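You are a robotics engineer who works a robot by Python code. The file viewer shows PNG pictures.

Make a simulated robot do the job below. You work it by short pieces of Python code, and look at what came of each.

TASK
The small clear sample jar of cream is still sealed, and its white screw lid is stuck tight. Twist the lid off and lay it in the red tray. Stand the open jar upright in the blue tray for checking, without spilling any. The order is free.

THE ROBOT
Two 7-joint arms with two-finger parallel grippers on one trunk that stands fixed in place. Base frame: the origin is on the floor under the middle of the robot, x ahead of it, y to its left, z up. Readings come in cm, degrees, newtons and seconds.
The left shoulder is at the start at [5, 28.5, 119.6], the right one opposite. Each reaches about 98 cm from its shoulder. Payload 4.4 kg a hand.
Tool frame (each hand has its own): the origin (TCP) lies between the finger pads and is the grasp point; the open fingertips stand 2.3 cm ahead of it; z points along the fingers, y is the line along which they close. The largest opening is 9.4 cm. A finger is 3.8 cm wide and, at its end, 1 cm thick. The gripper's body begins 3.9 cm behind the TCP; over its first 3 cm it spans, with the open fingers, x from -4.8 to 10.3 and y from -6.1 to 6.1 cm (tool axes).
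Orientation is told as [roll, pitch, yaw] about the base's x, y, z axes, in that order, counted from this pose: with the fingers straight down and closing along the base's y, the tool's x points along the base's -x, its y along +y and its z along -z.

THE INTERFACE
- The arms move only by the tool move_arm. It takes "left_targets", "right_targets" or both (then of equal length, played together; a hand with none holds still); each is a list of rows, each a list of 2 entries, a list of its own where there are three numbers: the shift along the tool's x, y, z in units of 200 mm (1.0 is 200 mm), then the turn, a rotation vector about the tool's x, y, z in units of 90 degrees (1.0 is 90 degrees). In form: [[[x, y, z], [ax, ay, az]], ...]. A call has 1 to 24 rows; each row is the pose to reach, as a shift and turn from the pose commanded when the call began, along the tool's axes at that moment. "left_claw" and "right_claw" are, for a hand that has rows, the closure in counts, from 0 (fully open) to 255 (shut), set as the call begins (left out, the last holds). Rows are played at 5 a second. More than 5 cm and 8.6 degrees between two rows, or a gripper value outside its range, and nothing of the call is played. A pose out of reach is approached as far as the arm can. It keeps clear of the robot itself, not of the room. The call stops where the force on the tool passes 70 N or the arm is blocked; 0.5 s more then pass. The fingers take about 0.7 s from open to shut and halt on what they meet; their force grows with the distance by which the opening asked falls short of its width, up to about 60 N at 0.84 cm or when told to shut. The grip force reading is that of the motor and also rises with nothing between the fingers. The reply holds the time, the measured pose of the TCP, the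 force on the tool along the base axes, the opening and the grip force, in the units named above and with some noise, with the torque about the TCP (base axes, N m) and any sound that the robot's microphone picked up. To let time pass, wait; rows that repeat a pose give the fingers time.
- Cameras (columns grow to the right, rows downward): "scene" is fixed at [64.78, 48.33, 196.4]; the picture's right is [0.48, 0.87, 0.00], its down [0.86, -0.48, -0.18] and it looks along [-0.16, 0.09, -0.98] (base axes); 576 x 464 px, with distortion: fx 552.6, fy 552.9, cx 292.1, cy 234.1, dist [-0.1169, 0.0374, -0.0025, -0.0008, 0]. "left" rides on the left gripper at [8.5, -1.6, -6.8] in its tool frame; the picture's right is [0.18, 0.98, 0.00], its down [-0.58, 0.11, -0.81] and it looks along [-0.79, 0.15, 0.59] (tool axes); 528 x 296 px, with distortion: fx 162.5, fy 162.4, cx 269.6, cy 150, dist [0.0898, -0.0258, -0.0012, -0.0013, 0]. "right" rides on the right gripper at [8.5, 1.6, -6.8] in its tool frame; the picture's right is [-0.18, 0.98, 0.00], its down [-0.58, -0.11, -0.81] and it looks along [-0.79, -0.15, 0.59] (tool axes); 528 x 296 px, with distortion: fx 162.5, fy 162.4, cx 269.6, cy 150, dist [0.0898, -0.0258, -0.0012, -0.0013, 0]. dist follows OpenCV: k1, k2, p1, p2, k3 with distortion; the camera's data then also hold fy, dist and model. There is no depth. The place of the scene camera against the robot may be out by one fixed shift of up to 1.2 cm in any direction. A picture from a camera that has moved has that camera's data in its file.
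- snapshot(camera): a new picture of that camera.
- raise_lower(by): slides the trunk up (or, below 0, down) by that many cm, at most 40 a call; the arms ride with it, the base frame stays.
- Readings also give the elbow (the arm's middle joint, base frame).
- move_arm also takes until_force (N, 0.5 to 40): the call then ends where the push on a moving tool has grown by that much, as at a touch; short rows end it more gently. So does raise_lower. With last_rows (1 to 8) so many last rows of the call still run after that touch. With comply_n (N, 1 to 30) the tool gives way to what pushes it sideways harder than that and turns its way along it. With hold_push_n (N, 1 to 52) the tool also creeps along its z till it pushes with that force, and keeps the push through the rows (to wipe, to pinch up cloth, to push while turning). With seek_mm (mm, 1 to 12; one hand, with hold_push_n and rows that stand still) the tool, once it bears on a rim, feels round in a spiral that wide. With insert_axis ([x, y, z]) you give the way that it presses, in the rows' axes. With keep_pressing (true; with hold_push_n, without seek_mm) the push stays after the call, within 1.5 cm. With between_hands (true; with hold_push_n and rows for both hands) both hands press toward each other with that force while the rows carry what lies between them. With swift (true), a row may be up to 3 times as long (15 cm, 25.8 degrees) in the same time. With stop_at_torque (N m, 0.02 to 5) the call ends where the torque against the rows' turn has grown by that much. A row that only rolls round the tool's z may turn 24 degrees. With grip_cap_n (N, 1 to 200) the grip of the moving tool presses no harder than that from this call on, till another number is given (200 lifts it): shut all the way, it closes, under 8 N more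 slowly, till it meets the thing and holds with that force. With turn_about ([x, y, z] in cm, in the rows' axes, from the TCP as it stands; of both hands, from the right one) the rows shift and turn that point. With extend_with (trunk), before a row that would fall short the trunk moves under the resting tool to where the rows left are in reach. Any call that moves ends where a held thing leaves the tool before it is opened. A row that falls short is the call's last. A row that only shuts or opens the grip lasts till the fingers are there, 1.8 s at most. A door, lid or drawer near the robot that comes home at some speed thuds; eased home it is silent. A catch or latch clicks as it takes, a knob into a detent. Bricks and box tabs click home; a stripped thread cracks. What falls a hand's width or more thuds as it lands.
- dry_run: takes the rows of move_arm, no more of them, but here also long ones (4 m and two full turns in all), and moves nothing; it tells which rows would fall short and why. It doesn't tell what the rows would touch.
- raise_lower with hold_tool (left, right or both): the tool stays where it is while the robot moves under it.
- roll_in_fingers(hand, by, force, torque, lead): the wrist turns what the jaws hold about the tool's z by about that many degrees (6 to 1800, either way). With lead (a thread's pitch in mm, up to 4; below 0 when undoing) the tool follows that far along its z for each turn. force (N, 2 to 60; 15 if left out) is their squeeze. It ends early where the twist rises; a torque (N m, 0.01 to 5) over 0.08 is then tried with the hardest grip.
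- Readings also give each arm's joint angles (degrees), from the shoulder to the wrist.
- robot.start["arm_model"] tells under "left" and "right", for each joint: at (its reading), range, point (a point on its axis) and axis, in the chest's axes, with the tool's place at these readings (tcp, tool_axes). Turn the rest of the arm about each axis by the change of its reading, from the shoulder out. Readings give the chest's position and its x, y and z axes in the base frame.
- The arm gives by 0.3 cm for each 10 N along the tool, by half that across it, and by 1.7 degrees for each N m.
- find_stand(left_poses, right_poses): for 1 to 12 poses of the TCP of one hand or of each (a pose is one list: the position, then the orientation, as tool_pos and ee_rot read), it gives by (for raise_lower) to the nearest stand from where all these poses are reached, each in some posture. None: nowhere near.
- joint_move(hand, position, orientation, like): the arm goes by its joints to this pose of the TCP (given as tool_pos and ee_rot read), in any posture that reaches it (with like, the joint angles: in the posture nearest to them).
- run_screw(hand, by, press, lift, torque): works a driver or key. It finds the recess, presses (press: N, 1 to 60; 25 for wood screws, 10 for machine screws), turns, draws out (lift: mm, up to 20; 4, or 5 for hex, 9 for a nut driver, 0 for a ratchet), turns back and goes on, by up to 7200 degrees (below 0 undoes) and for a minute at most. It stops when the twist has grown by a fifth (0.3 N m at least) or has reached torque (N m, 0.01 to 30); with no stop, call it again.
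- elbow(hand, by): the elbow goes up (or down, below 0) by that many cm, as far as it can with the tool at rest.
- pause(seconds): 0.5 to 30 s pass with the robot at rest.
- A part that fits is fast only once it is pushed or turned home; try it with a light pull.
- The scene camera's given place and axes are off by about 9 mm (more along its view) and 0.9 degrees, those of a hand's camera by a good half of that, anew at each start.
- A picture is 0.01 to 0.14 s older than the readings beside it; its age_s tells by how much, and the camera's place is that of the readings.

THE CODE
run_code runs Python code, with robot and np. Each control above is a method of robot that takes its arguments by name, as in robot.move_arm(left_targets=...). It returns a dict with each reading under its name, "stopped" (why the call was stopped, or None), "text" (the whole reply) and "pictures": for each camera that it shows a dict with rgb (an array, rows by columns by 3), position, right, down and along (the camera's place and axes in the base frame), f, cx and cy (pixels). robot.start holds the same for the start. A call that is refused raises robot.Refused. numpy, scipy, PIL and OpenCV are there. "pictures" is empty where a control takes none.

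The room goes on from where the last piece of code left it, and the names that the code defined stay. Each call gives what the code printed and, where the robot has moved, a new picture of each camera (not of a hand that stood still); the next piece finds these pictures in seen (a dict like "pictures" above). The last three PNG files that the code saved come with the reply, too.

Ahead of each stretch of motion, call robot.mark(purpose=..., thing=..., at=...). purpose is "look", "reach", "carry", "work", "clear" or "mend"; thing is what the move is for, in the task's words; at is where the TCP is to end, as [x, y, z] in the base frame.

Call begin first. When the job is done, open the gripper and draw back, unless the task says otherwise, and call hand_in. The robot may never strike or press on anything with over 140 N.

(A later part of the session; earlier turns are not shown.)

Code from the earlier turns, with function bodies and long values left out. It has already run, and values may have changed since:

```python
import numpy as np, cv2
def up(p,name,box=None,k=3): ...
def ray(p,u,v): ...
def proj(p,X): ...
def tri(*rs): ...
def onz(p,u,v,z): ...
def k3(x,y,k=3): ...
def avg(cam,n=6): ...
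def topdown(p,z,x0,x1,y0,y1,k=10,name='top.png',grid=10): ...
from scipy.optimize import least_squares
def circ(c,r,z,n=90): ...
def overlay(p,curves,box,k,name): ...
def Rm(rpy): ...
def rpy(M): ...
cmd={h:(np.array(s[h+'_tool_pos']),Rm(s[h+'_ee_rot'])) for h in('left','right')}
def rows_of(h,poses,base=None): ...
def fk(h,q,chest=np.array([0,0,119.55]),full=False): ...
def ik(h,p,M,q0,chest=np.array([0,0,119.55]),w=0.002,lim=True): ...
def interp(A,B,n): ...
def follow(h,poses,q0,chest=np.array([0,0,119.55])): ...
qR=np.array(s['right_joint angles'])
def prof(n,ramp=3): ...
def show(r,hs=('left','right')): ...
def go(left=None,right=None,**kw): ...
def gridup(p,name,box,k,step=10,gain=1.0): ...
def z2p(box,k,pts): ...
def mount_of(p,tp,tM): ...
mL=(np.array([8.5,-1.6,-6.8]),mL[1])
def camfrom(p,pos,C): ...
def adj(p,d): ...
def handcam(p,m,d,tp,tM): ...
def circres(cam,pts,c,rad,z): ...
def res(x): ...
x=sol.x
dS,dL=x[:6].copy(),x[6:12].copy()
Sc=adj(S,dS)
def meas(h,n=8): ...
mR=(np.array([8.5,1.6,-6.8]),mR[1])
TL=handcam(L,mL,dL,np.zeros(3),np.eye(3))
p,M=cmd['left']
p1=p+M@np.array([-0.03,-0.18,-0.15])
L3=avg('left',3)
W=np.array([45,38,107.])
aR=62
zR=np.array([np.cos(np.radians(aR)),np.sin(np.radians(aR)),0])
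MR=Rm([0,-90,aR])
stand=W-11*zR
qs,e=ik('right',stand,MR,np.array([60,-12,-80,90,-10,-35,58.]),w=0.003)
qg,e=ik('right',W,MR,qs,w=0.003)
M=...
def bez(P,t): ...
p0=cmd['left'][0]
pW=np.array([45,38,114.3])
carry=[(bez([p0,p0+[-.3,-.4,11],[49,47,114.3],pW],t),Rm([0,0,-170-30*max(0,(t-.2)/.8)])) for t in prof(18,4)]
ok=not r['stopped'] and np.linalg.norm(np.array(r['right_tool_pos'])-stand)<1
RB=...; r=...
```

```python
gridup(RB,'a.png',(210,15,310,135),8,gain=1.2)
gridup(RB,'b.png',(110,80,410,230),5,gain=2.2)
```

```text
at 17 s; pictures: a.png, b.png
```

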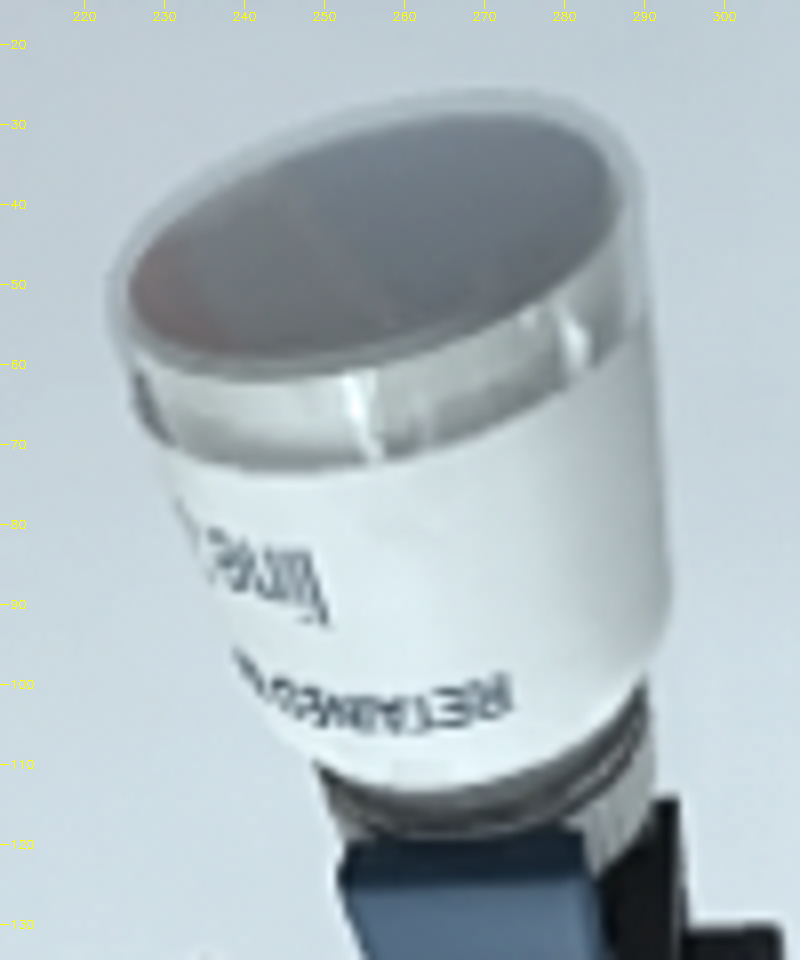

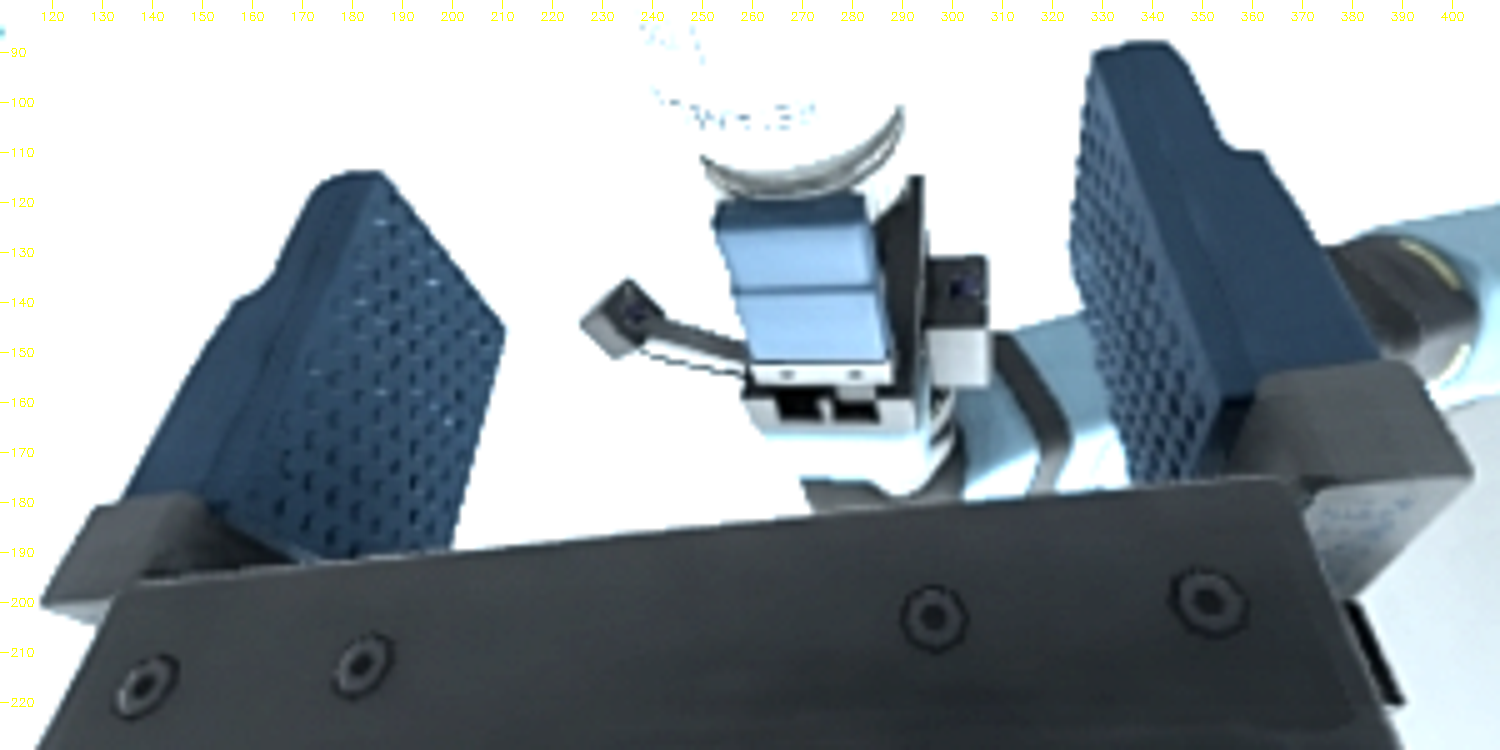

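```python
fingR=z2p((110,80),5,[(383,172),(505,327),(1094,52),(1071,250)]);scrR=z2p((110,80),5,[(145,686),(362,666),(934,618),(1209,601)])
a_,zt2,sx,sz,b1,b2=x[16:22]
botR=z2p((210,15),8,[(490,88),(570,103),(625,145),(400,98),(300,130),(200,183),(130,245),(105,300),(250,381),(350,370),(450,345),(550,298)])
labbot=z2p((210,15),8,[(200,465),(280,475),(380,463),(480,430),(570,385),(630,335)])
labtop=z2p((210,15),8,[(330,765),(420,789),(500,780),(580,742),(640,680)])
pLm,MLm,_=meas('left',1);pRm,MRm,_=meas('right',1);print(pLm,pRm)
def resR(y):
    d=y[:6];T=handcam(RB,mR,d,np.zeros(3),np.eye(3));C=handcam(RB,mR,d,pRm,MRm)
    o=list(d[:3]/.4)+list(d[3:]/.35)
    o+=list((proj(T,[[a_,-4.7,zt2],[-a_,-4.7,zt2],[a_,4.7,zt2],[-a_,4.7,zt2]])-fingR).ravel())
    o+=list((proj(T,[[sx,-b1,sz],[sx,-b2,sz],[sx,b2,sz],[sx,b1,sz]])-scrR).ravel()/.7)
    c=y[6:8];rad,zb,z1,z2=y[8:12]
    o+=list(np.array(circres(C,botR,c,rad,zb))/1.5)+list(np.array(circres(C,labbot,c,rad,z1))/1.5)+list(np.array(circres(C,labtop,c,rad,z2))/1.5)
    o+=list((c-pLm[:2])/.3)
    return np.array(o)
sR=least_squares(resR,np.r_[np.zeros(6),45,38,3.15,104.7,105.8,111]);y=sR.x;print(y,sR.fun.round(1))
dR=y[:6].copy();CR=handcam(RB,mR,dR,pRm,MRm);TR=handcam(RB,mR,dR,np.zeros(3),np.eye(3))
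overlay(CR,[circ(y[6:8],y[8],z) for z in y[9:12]]+[circ(pLm[:2],2.77,pLm[2]-2.35)],(210,15,310,135),8,'a.png')
print('jar bottom in right tool',MRm.T@(np.r_[y[6:8],y[9]]-pRm))
```

```text
[ 44.99  37.88 114.38] [ 39.84  28.31 107.03]
[ -0.23   0.65   0.16  -0.56   0.19   0.19  45.03  37.85   3.35 105.09
 106.07 110.58] [-0.6  1.6  0.4 -1.6  0.5  0.5  0.2 -1.8  1.  -0.7 -0.7 -0.9 -0.9  0.
  0.1  0.   0.4 -0.1  0.   0.4 -0.2  0.9  1.  -0.4 -1.3  1.3  0.6 -0.5
 -0.9 -0.8  0.2  0.1  0.5  0.5  0.5  0.4  0.  -0.5 -0.3 -0.1 -0.9  0.4
  0.7  0.1 -1.1  0.1 -0.1]
jar bottom in right tool [ 1.91 -0.14 10.86]
at 17 s; pictures: a.png
```

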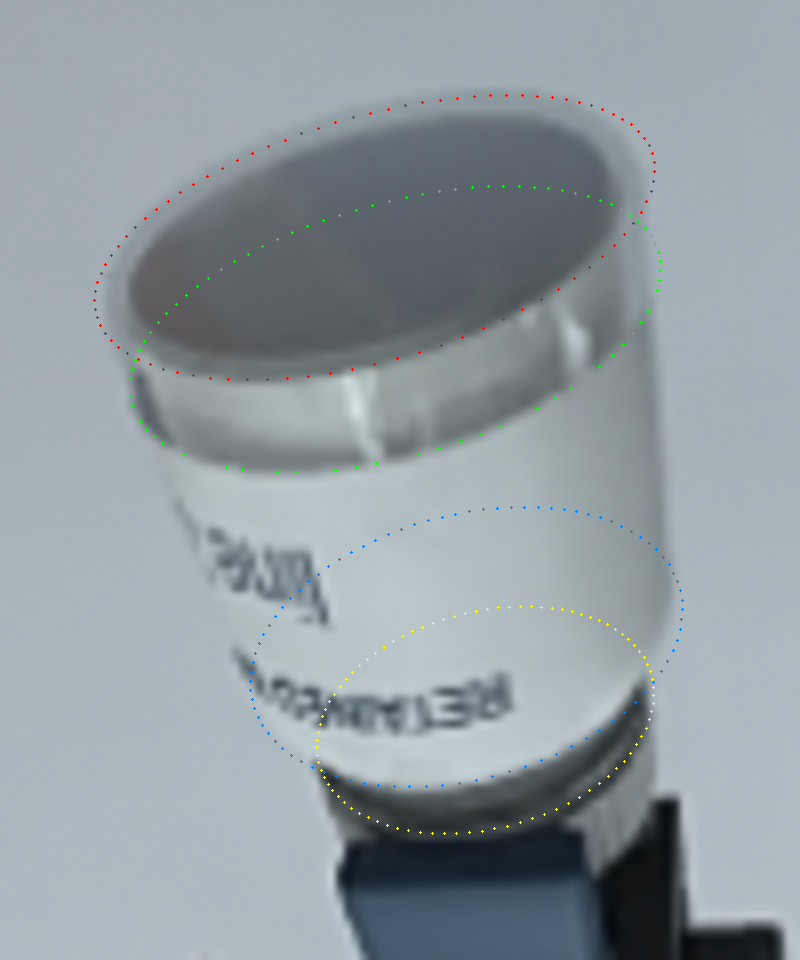

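```python
cmd['right']=(np.array([39.87,28.21,107.02]),MR);cmd['left']=(np.array([45.0,37.88,114.33]),cmd['left'][1])
pG=np.array([45.01,37.87,106.85])-0.5*zR
p0=cmd['right'][0]
robot.mark(purpose='reach',thing='body of the sample jar',at=pG.tolist())
r=go(right=[(p0+(pG-p0)*t,MR) for t in prof(10,3)]);show(r)
RC=avg('right',4)
pLm,MLm,_=meas('left',1);pRm,MRm,_=meas('right',1);print(pLm,pRm,MRm.T@(pLm-pRm))
CR=handcam(RC,mR,dR,pRm,MRm)
overlay(CR,[circ(pLm[:2],3.2,105.0),circ(pLm[:2],3.2,106.0)],(140,20,400,230),4,'a.png')
```

```text
t 19.5 stopped None
left [44.89, 37.98, 114.24] [-0.1, 0.0, 160.0] F [-0.1, -0.9, -1.4] T [0.01, -0.02, -0.01] gap 5.54 grip 27.8 q [-27.5, 118.3, 33.7, 123.4, 112.6, -79.0, -154.2]
right [44.79, 37.53, 106.86] [-41.8, -89.9, 104.0] F [-0.2, -0.4, 0.2] T [-0.01, -0.05, -0.01] gap 9.39 grip 0.1 q [78.6, -14.6, -98.4, 87.0, -17.5, -41.2, 98.8]
["right joints allow a turn about the tool's z of: [90.0, -310.0]", 'chest position: [0.06, 0.07, 119.53]']
[ 44.86  37.98 114.21] [ 44.92  37.47 106.66] [-7.55  0.29  0.41]
at 20 s; pictures: scene, right, a.png
```

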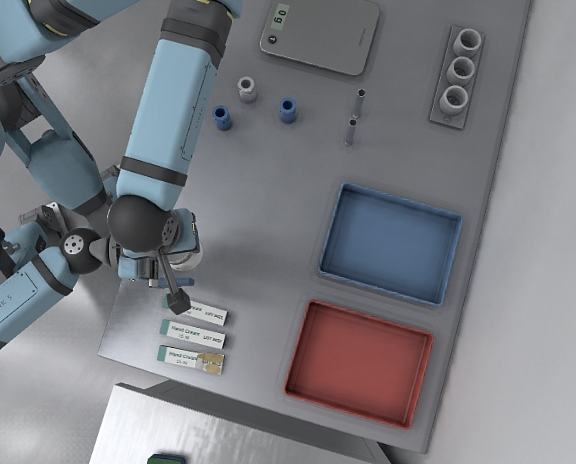

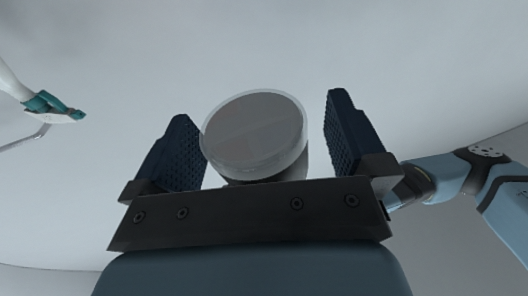

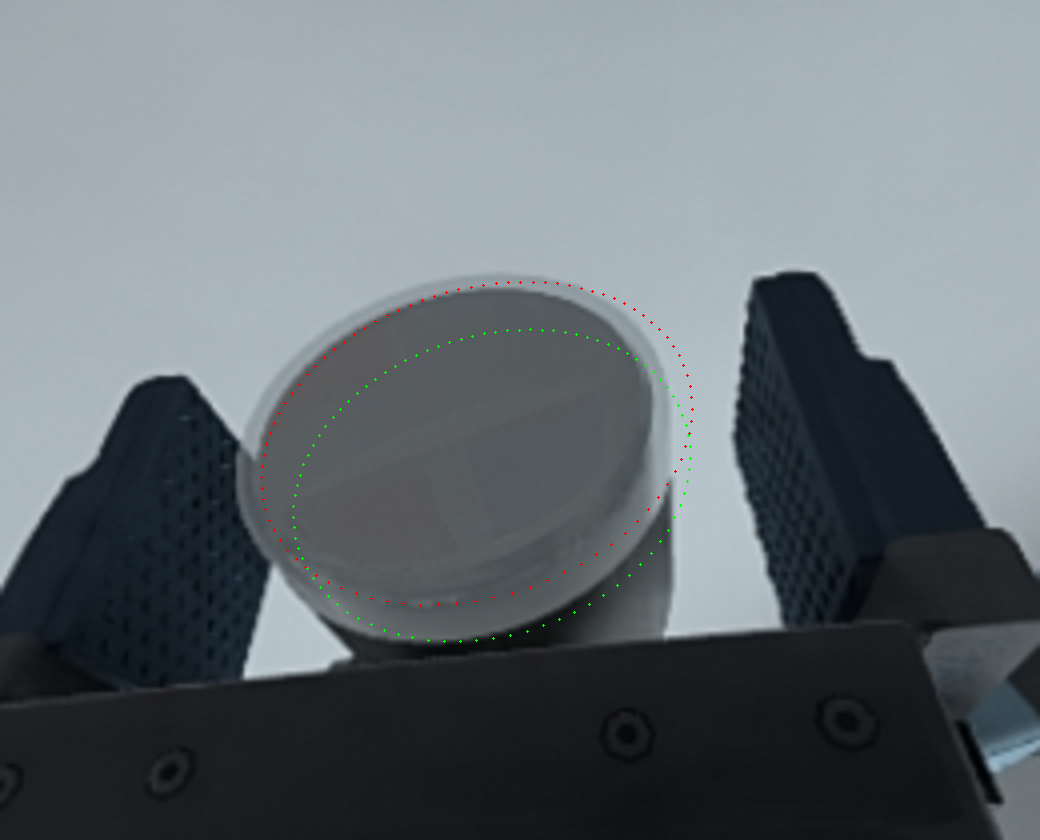

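```python
r=go(right=[cmd['right']]*7,right_claw=255,grip_cap_n=45);show(r)
```

```text
t 22.1 stopped None
left [44.88, 38.02, 114.19] [-0.1, -0.1, 160.0] F [0.0, 0.0, 0.0] T [0.0, 0.04, -0.03] gap 5.54 grip 26.9 q [-27.5, 118.3, 33.7, 123.3, 112.7, -79.1, -154.3]
right [44.76, 37.52, 106.85] [-67.2, -89.8, 129.3] F [0.7, 0.1, 1.1] T [-0.01, -0.02, 0.01] gap 6.44 grip 40.8 q [78.6, -14.6, -98.3, 87.0, -17.5, -41.2, 98.7]
["right joints allow a turn about the tool's z of: [90.0, -310.0]", 'chest position: [0.06, 0.06, 119.52]']
at 22 s; pictures: scene, right
```

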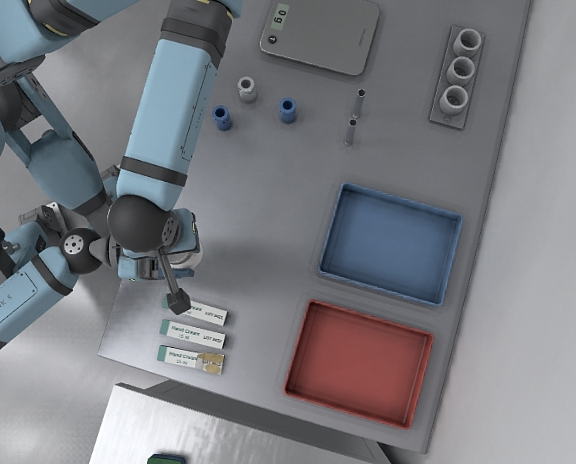

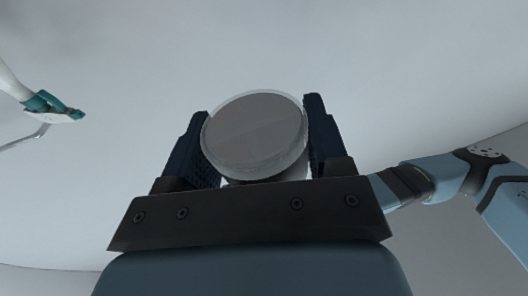

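```python
La=avg('left',3);Ra=avg('right',3)
yaw=-200.;pT=cmd['left'][0].copy()
ang=[0,0,1.5,4,7,10,13,16,20,24,29,34,39,43,45]
robot.mark(purpose='work',thing='white screw lid: twist it loose',at=pT.tolist())
r=go(left=[(pT+[0,0,0.3*max(0,a-8)/360],Rm([0,0,yaw+a])) for a in ang],right=[cmd['right']]*len(ang),grip_cap_n=200);show(r)
Lb=avg('left',3);Rb=avg('right',3)
def pair(ps,box,k,name,gain=1.3):
    im=np.concatenate([p['rgb'][box[1]:box[3],box[0]:box[2]] for p in ps],1)
    up(np.clip(im*gain,0,255).astype(np.uint8),name,k=k)
pair([La,Lb],(215,15,365,175),5,'a.png');pair([Ra,Rb],(185,75,335,200),5,'b.png',1.6)
```

```text
t 25.5 stopped None
left [44.9, 37.97, 114.2] [0.0, -0.1, -154.9] F [0.0, -1.3, 0.2] T [-0.02, 0.0, -0.05] gap 5.48 grip 58.1 q [-23.8, 121.5, 28.4, 123.3, 115.0, -75.6, -110.7]
right [44.78, 37.55, 106.81] [-44.1, -89.7, 106.4] F [0.2, 0.7, 0.4] T [-0.08, -0.01, 0.06] gap 6.41 grip 59.2 q [78.6, -14.6, -98.4, 87.0, -17.3, -41.0, 98.6]
["left joints allow a turn about the tool's z of: [60.0, -300.0]", "right joints allow a turn about the tool's z of: [90.0, -310.0]", 'chest position: [0.06, 0.06, 119.52]']
at 26 s; pictures: scene, right, left, a.png, b.png
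```

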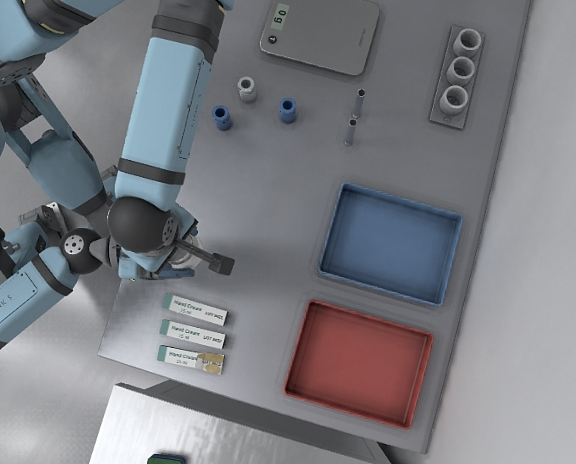

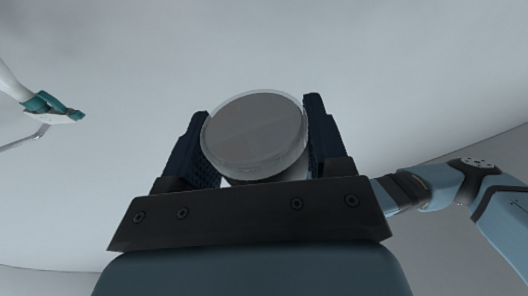

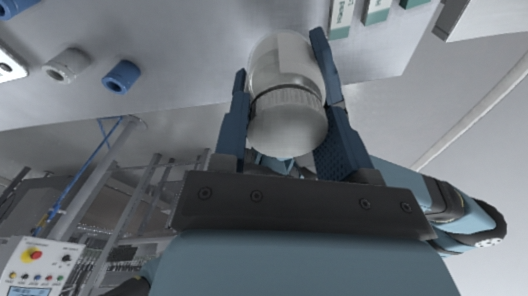

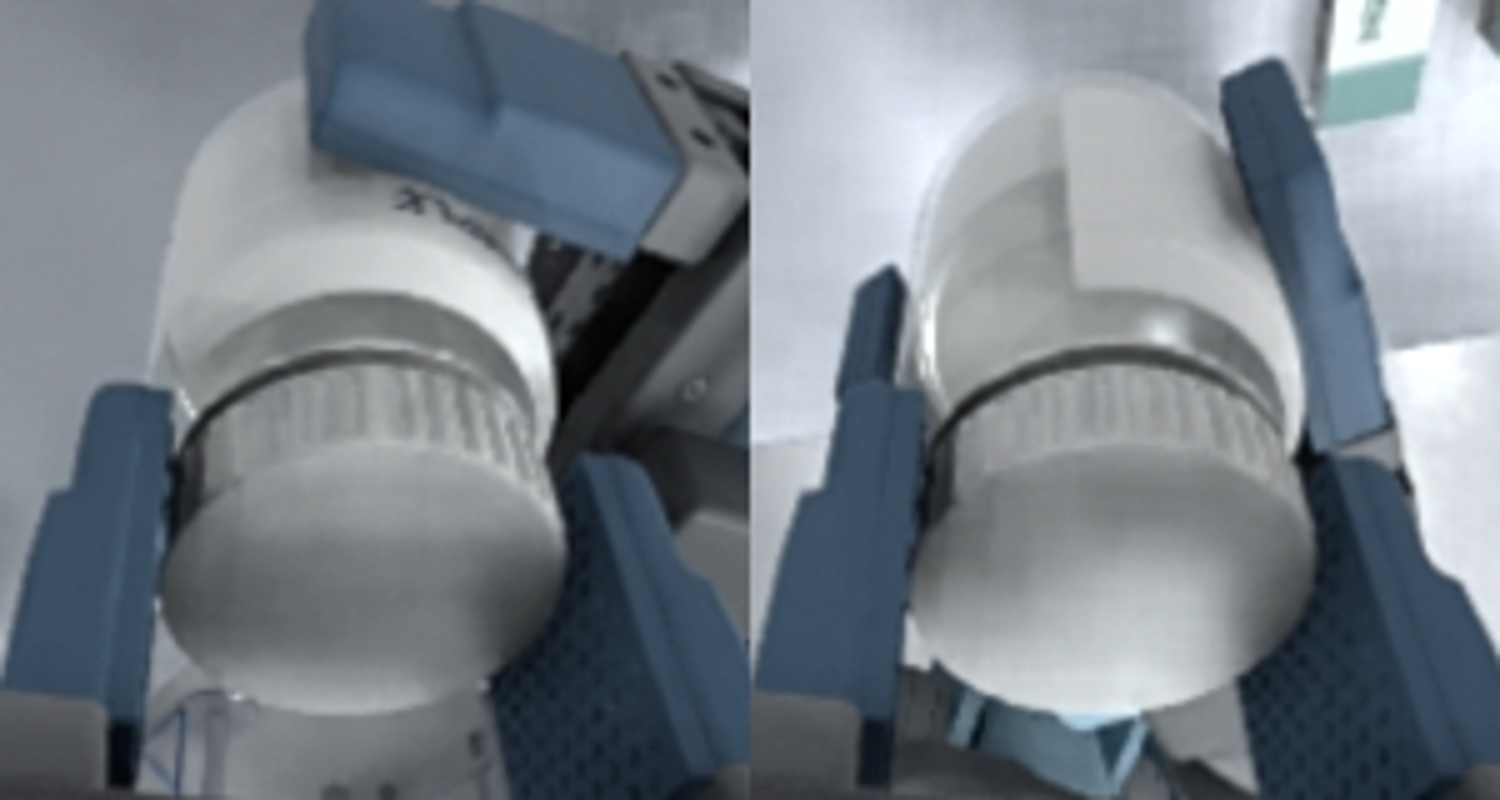

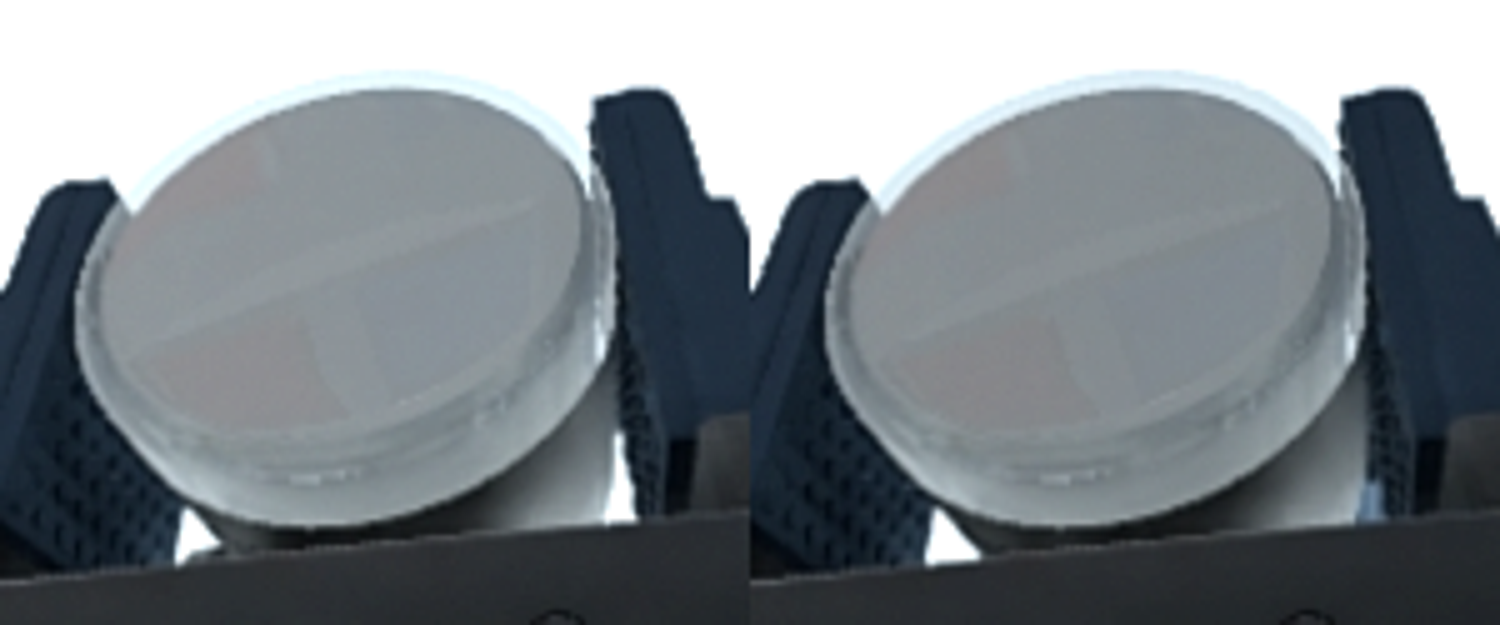

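```python
p0=cmd['left'][0].copy();tot=265
ps=[(p0+[0,0,(0.3*tot/360+0.2)*t],Rm([0,0,-155+tot*t])) for t in prof(19,3)]
d=robot.dry_run(left_targets=rows_of('left',ps));print(d['text'])
robot.mark(purpose='work',thing='white screw lid: unscrew it',at=ps[-1][0].tolist())
r=go(left=ps+[ps[-1]]*3);show(r)
Lc=avg('left',3)
pair([Lb,Lc],(215,15,365,175),5,'a.png')
```

```text
left hand would fall short: row 13, 14, 15, 16, 17, 18, 19 (row 13: joint 1, 7 at its end (1 is at the shoulder); short by 0.1 cm and 100.0 degrees; another posture of the arm reaches the last pose; with extend_with the robot looks for a place from which the rows are in reach)
t 30.0 stopped None
left [44.92, 37.94, 114.67] [0.0, -0.2, 110.3] F [-0.9, 1.0, 0.3] T [0.02, 0.0, -0.02] gap 5.48 grip 58.1 q [-15.2, 135.0, 13.4, 123.0, 125.6, -63.3, 146.3]
right [44.77, 37.47, 106.9] [-87.7, -89.9, 149.5] F [0.9, 0.0, -0.4] T [0.04, 0.03, 0.01] gap 6.41 grip 59.3 q [78.4, -14.7, -98.3, 87.1, -17.5, -41.6, 98.6]
["left joints allow a turn about the tool's z of: [330.0, -30.0]", 'chest position: [0.05, 0.04, 119.54]']
at 30 s; pictures: scene, right, left, a.png
```

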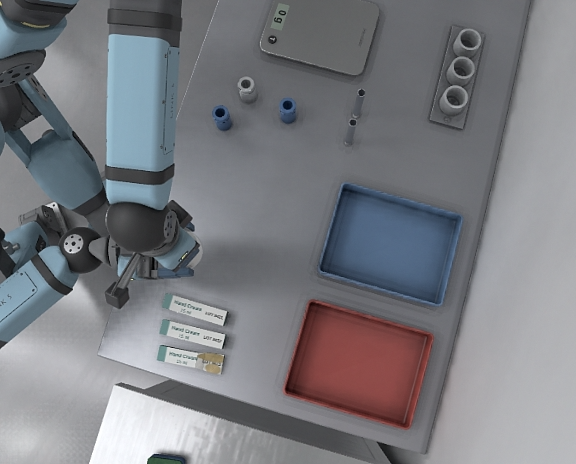

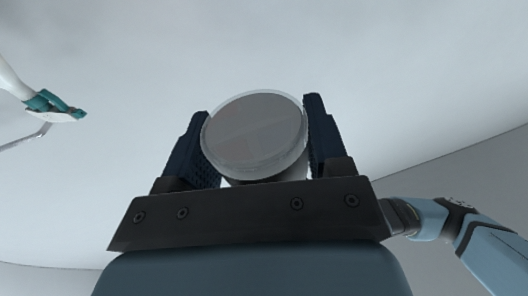

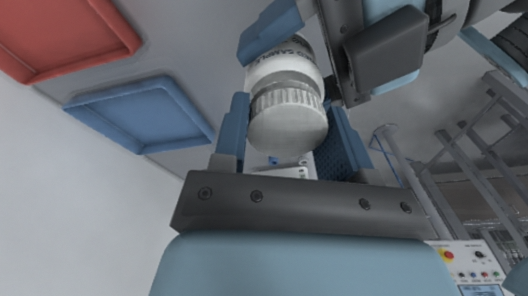

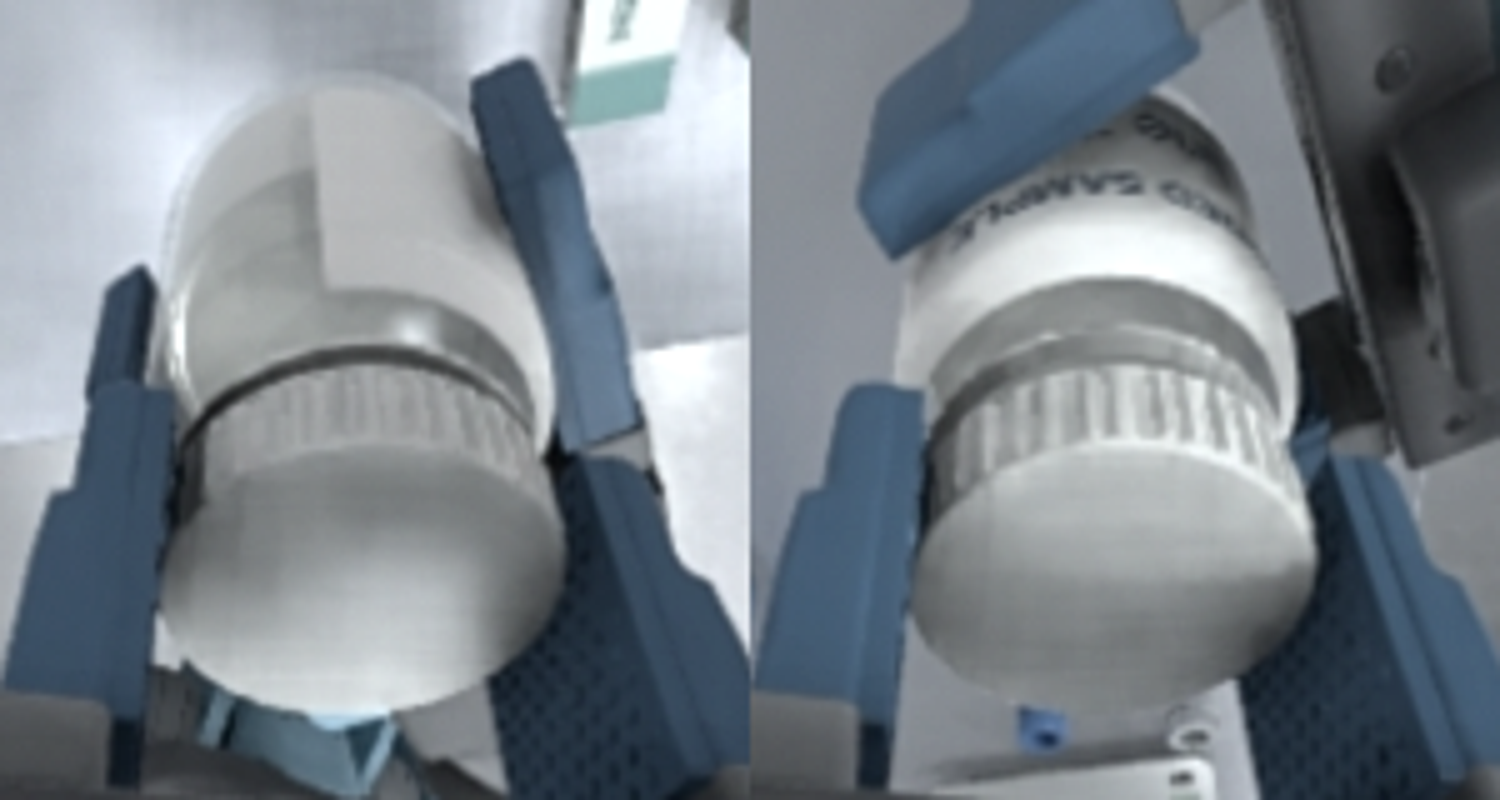

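```python
p0,M=cmd['left']
ps=[(p0+[0,0,z],M) for z in (.12,.25,.4,.55,.75,1.0,1.4,1.9,2.4,2.9,3.2)]
robot.mark(purpose='work',thing='white screw lid: lift it off the jar',at=ps[-1][0].tolist())
r=go(left=ps,until_force=6);show(r)
Ld=avg('left',3)
pair([Lc,Ld],(215,15,365,175),5,'a.png')
```

```text
t 32.5 stopped None
left [44.99, 37.96, 117.96] [0.0, -0.1, 110.3] F [0.8, 0.2, -0.8] T [0.0, -0.03, -0.01] gap 5.48 grip 58.7 q [-12.3, 135.1, 14.7, 121.4, 128.5, -67.3, 144.7]
right [44.78, 37.48, 106.89] [-67.6, -90.0, 129.5] F [-0.2, -0.3, 0.0] T [-0.03, -0.03, 0.03] gap 6.41 grip 58.6 q [78.4, -14.7, -98.3, 87.1, -17.5, -41.6, 98.6]
["left joints allow a turn about the tool's z of: [330.0, -30.0]", 'chest position: [0.06, 0.05, 119.54]']
at 33 s; pictures: scene, right, left, a.png
```

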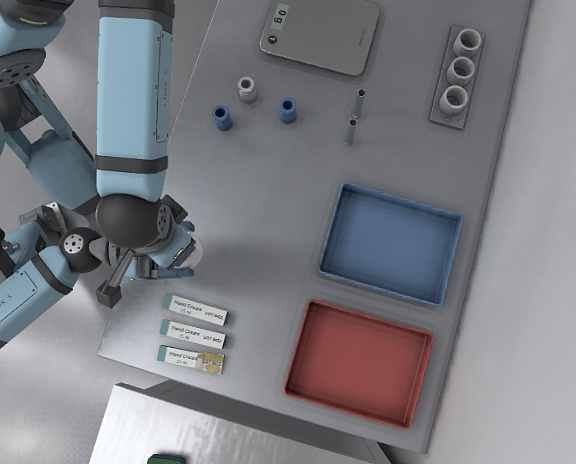

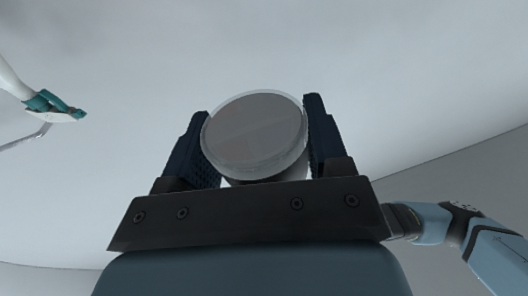

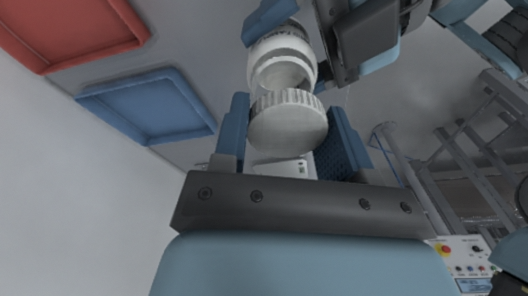

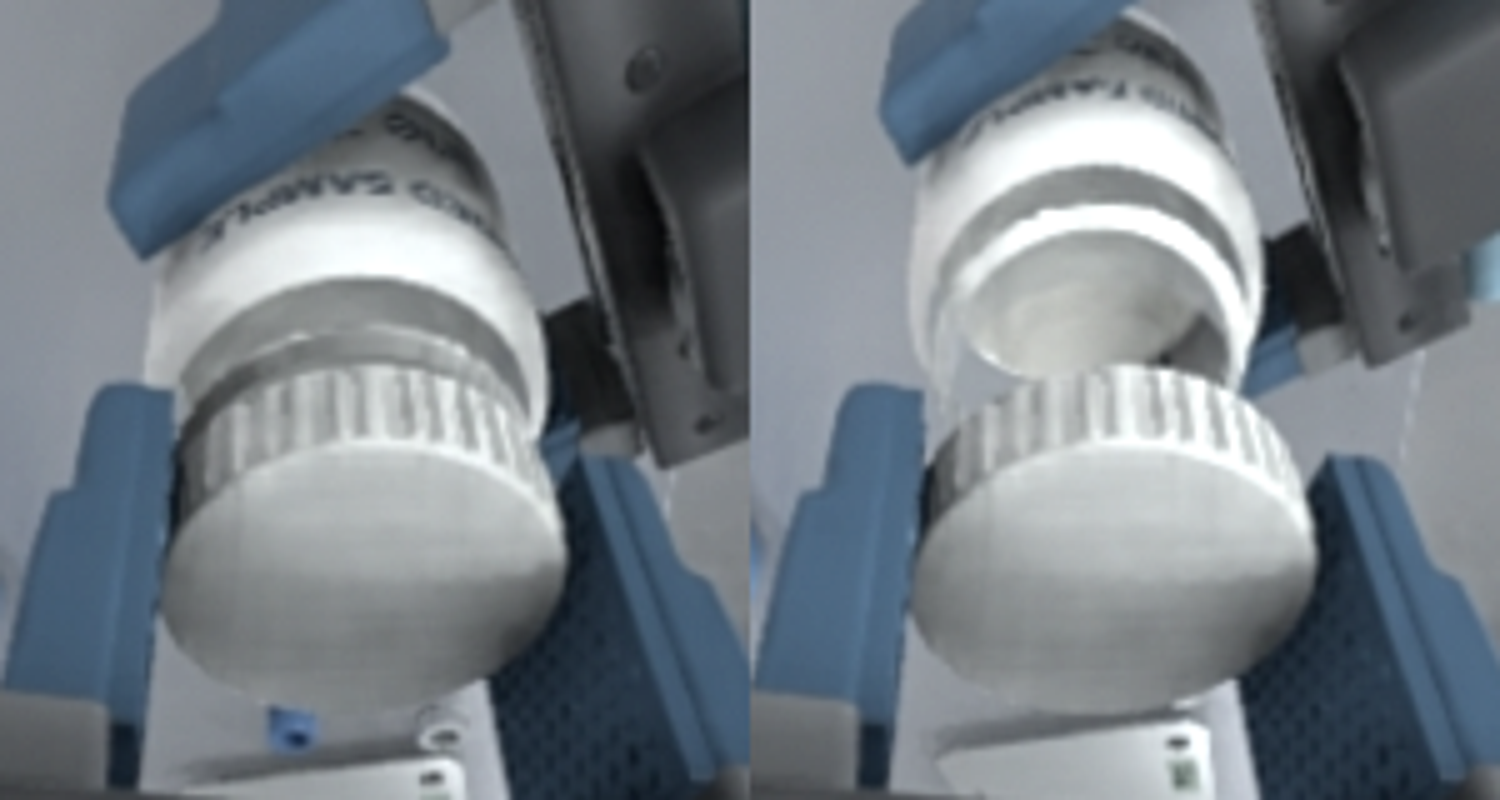

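```python
red=np.array([onz(Sc,*k3(*q,2),92.8) for q in [(620,601),(866,669),(818,855),(570,782)]])
blue=np.array([onz(Sc,*k3(*q,2),92.8) for q in [(688,369),(924,432),(883,609),(638,540)]])
print(red,red.mean(0),blue,blue.mean(0))
pLm,MLm,_=meas('left',1)
rim=z2p((215-150,15),5,[(965,335),(990,275),(1050,238),(1110,230),(1170,245),(1215,295),(1232,360),(1000,368)])
f=least_squares(lambda x:circres(TL,rim,[0,0],x[1],x[0]),[4.7,2.3]);print('rim',f.x,f.fun.round(1),pLm[2]-f.x[0])
jarxy=np.array([44.95,37.96])
p0=np.array([44.97,37.96,117.95]);cmd['left']=(p0,cmd['left'][1])
pRed=np.array([*(red.mean(0)[:2]-[1.5,1.5]),94.3])
ps=[(bez([p0,p0+[14,9,1.5],pRed+[0,0,17],pRed],t),Rm([0,0,110-48*t])) for t in prof(20,4)]
d=robot.dry_run(left_targets=rows_of('left',ps));print(d['text'])
if 'every row' in d['text']:
    robot.mark(purpose='carry',thing='white screw lid, to the red tray',at=(pRed-[0,0,1.5]).tolist())
    r=go(left=ps);show(r)
    Le=avg('left',3);up(Le,'a.png',k=3)
```

```text
[[61.83 52.62 92.8 ]
 [78.49 69.43 92.8 ]
 [90.82 57.05 92.8 ]
 [74.03 40.58 92.8 ]] [76.29 54.92 92.8 ] [[45.67 69.18 92.8 ]
 [62.07 85.94 92.8 ]
 [74.52 73.67 92.8 ]
 [57.68 56.87 92.8 ]] [59.99 71.42 92.8 ]
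rim [6.65 2.22] [-0.   0.3 -0.5 -0.3  0.8  1.8  4.4 -6.4] 111.41586785690876
left hand would fall short: row 17, 18, 19, 20 (row 17: joint 1, 2 at its end (1 is at the shoulder); short by 0.5 cm and 0.0 degrees; another posture of the arm reaches the last pose; with extend_with the robot looks for a place from which the rows are in reach)
at 33 s; pictures: scene
```

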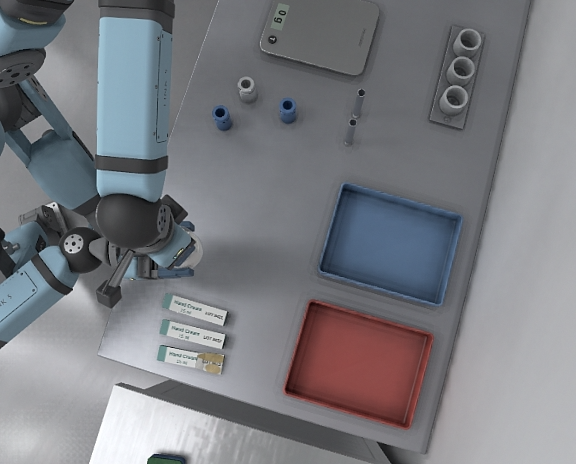

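```python
def wall(tr,p):
    out=[]
    for i in range(4):
        a,b=tr[i,:2],tr[(i+1)%4,:2];e=(b-a)/np.linalg.norm(b-a);v=np.array(p[:2])-a;out.append(abs(e[0]*v[1]-e[1]*v[0]))
    return np.round(out,1)
for xy in ([73,53],[72,53],[71,53],[70,53],[69,53],[71,55],[70,54]):
    pR_=np.array([*xy,92.0])
    ps=[(bez([p0,p0+[14,9,1.5],pR_+[0,0,17],pR_],t),Rm([0,0,110-48*t])) for t in prof(20,4)]
    print(xy,wall(red,xy),robot.dry_run(left_targets=rows_of('left',ps))['text'][:150])
for xy in ([59,70.5],[57,69]):
    pB=np.array([*xy,96.0])
    ps=[(bez([p0,p0+[8,14,1.5],pB+[0,0,17],pB],t),Rm([0,0,110-48*t])) for t in prof(20,4)]
    print(xy,wall(blue,xy),robot.dry_run(left_targets=rows_of('left',ps))['text'][:150])
```

```text
[73, 53] [ 7.7 15.5  9.6  8.1] left hand would fall short: row 18, 19, 20 (row 18: joint 1, 2 at its end (1 is at the shoulder); short by 1.5 cm and 1.0 degrees; another posture of 
[72, 53] [ 7.  16.2 10.3  7.4] left hand would fall short: row 19, 20 (row 19: joint 1, 2 at its end (1 is at the shoulder); short by 1.3 cm and 1.0 degrees; another posture of the 
[71, 53] [ 6.2 16.9 11.   6.7] left hand would fall short: row 20 (row 20: joint 1, 2 at its end (1 is at the shoulder); short by 0.6 cm and 0.0 degrees; another posture of the arm 
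[70, 53] [ 5.5 17.6 11.7  6. ] every row is in reach
[69, 53] [ 4.8 18.3 12.4  5.3] every row is in reach
[71, 55] [ 4.8 15.5 12.4  8.1] left hand would fall short: row 20 (row 20: joint 1, 2 at its end (1 is at the shoulder); short by 0.8 cm and 1.0 degrees; another posture of the arm 
[70, 54] [ 4.8 16.9 12.4  6.7] every row is in reach
[59, 70.5] [ 8.6 13.2  8.7 10.5] every row is in reach
[57, 69] [ 8.2 15.6  9.1  8. ] every row is in reach
at 33 s; pictures: scene
```

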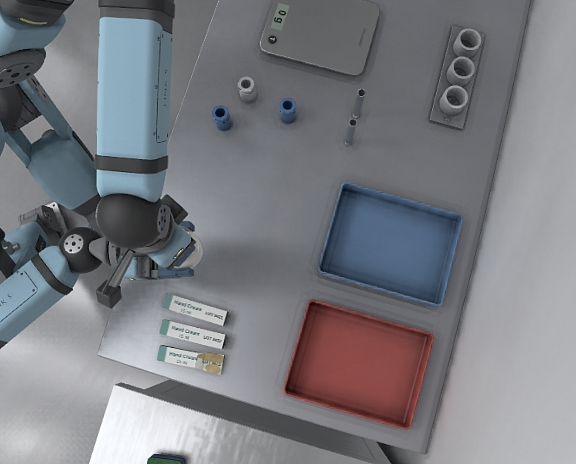

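```python
pRed=np.array([70.2,52.6,96.0])
ps=[(bez([p0,p0+[13,8,1.5],pRed+[0,0,15],pRed],t),Rm([0,0,110-20*t])) for t in prof(19,4)]
d=robot.dry_run(left_targets=rows_of('left',ps+[(pRed-[0,0,3.7],ps[-1][1])]));print(d['text'],wall(red,pRed))
if 'every row' in d['text']:
    robot.mark(purpose='carry',thing='white screw lid, to the red tray',at=[70.2,52.6,92.7])
    r=go(left=ps);show(r)
    Le=avg('left',3);pm,Mm,_=meas('left',1);Ce=handcam(Le,mL,dL,pm,Mm)
    def poly(P,n=40): return np.concatenate([np.linspace(P[i],P[(i+1)%len(P)],n) for i in range(len(P))])
    overlay(Ce,[poly(red),poly(blue),circ(pm[:2],2.77,90.4)],(0,0,528,296),3,'a.png')
    Se=avg('scene',4);gridup(Se,'b.png',(110,190,240,320),7,gain=1.2)
```

```text
every row is in reach [ 6.  17.7 11.3  5.9]
t 36.7 stopped None
left [70.07, 52.62, 96.06] [-0.1, 0.0, 90.1] F [0.1, -0.2, -0.1] T [-0.01, 0.0, -0.01] gap 5.48 grip 58.3 q [-65.8, 138.3, 30.4, 69.0, 126.6, -60.1, 97.7]
right [44.77, 37.49, 106.89] [-68.9, -89.8, 130.8] F [0.1, -0.2, 0.6] T [-0.02, 0.02, -0.02] gap 6.41 grip 59.0 q [78.4, -14.7, -98.2, 87.1, -17.4, -41.6, 98.5]
["left joints allow a turn about the tool's z of: [270.0, -80.0]", 'chest position: [0.05, 0.05, 119.5]']
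at 37 s; pictures: scene, left, a.png, b.png
```

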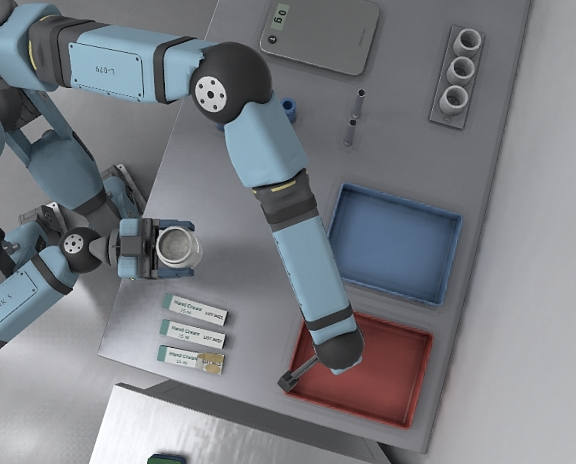

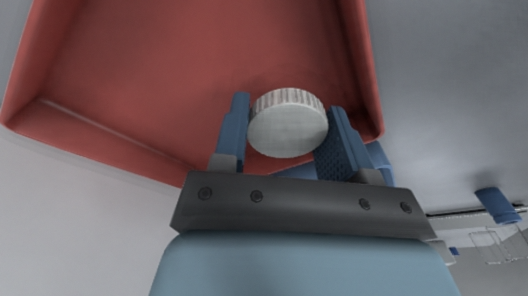

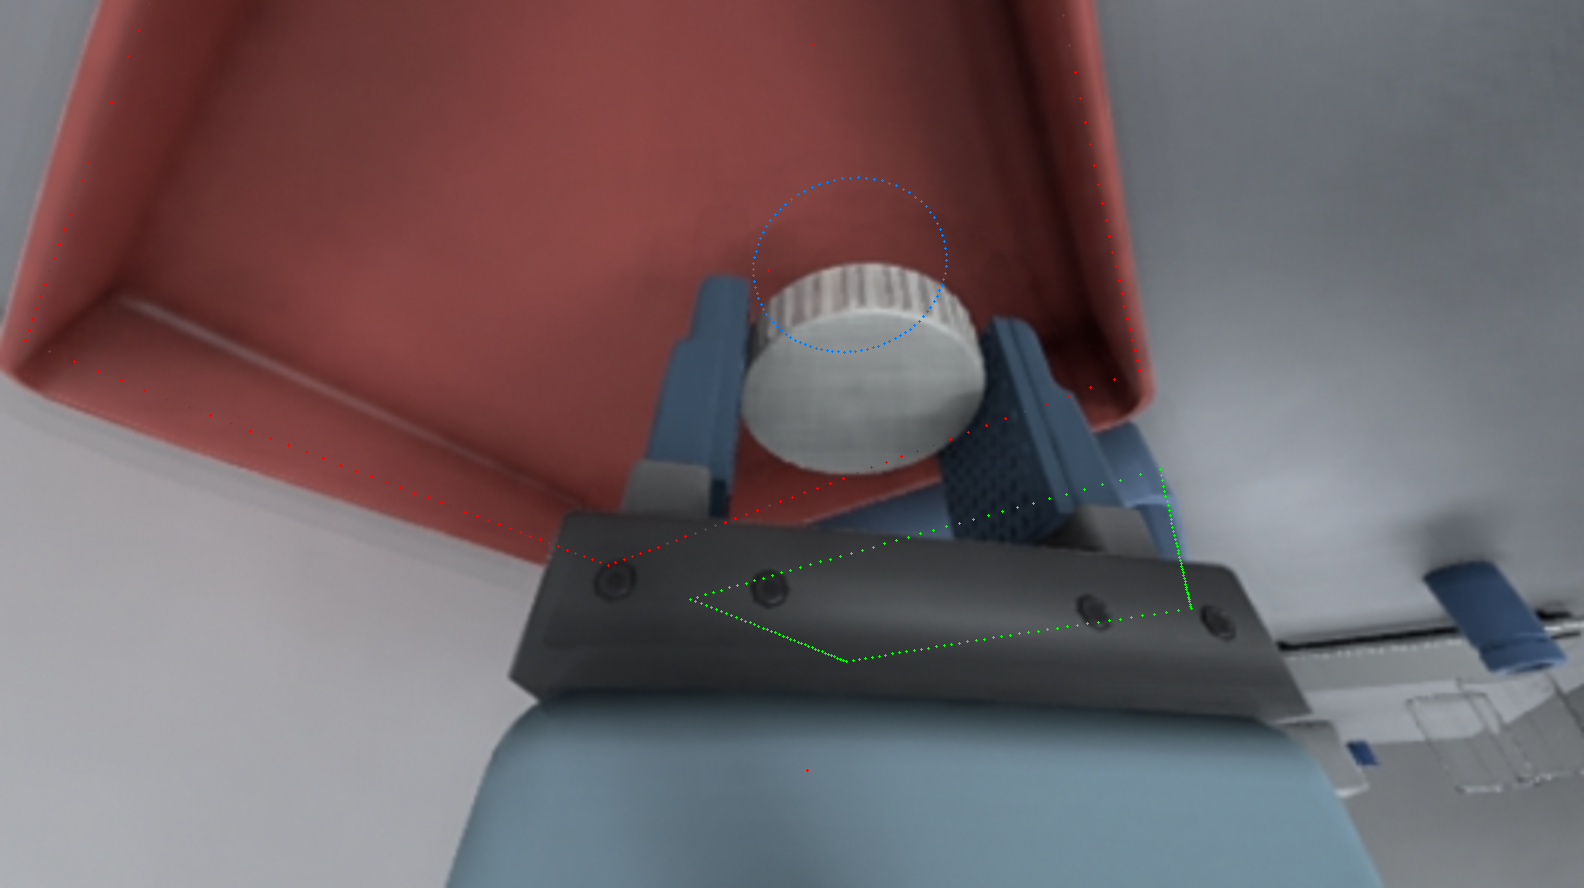

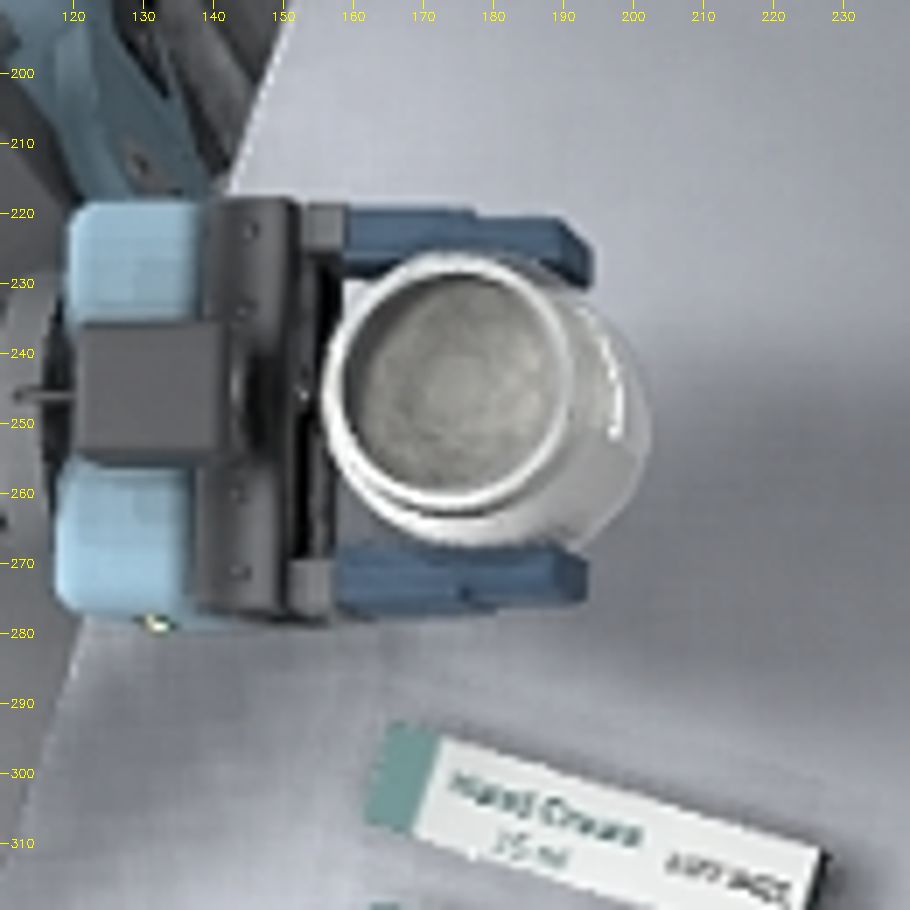

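```python
p0,M=cmd['left']
ps=[(np.array([70.2,52.6,z]),M) for z in (95.5,95,94.5,94,93.6,93.3,93.1,92.9,92.7,92.5,92.3,92.1,91.9)]
r=go(left=ps,until_force=3);show(r,['left'])
```

```text
t 39.5 stopped stopped in row 12 (left hand): the force on the tool changed by as much as was asked; the commanded pose now lies on the row's line, as far along as the tool got
left [70.16, 52.67, 92.71] [0.0, 0.0, 90.1] F [-0.3, -0.5, -0.4] T [-0.01, 0.01, -0.02] gap 5.48 grip 58.5 q [-66.2, 143.7, 20.5, 67.8, 137.5, -53.6, 92.7]
["left joints allow a turn about the tool's z of: [260.0, -80.0]", 'chest position: [0.02, 0.17, 119.34]', "stopped in row 12 (left hand): the force on the tool changed by as much as was asked; the commanded pose now lies on the row's line, as far along as the tool got"]
at 39 s; pictures: scene, left
```

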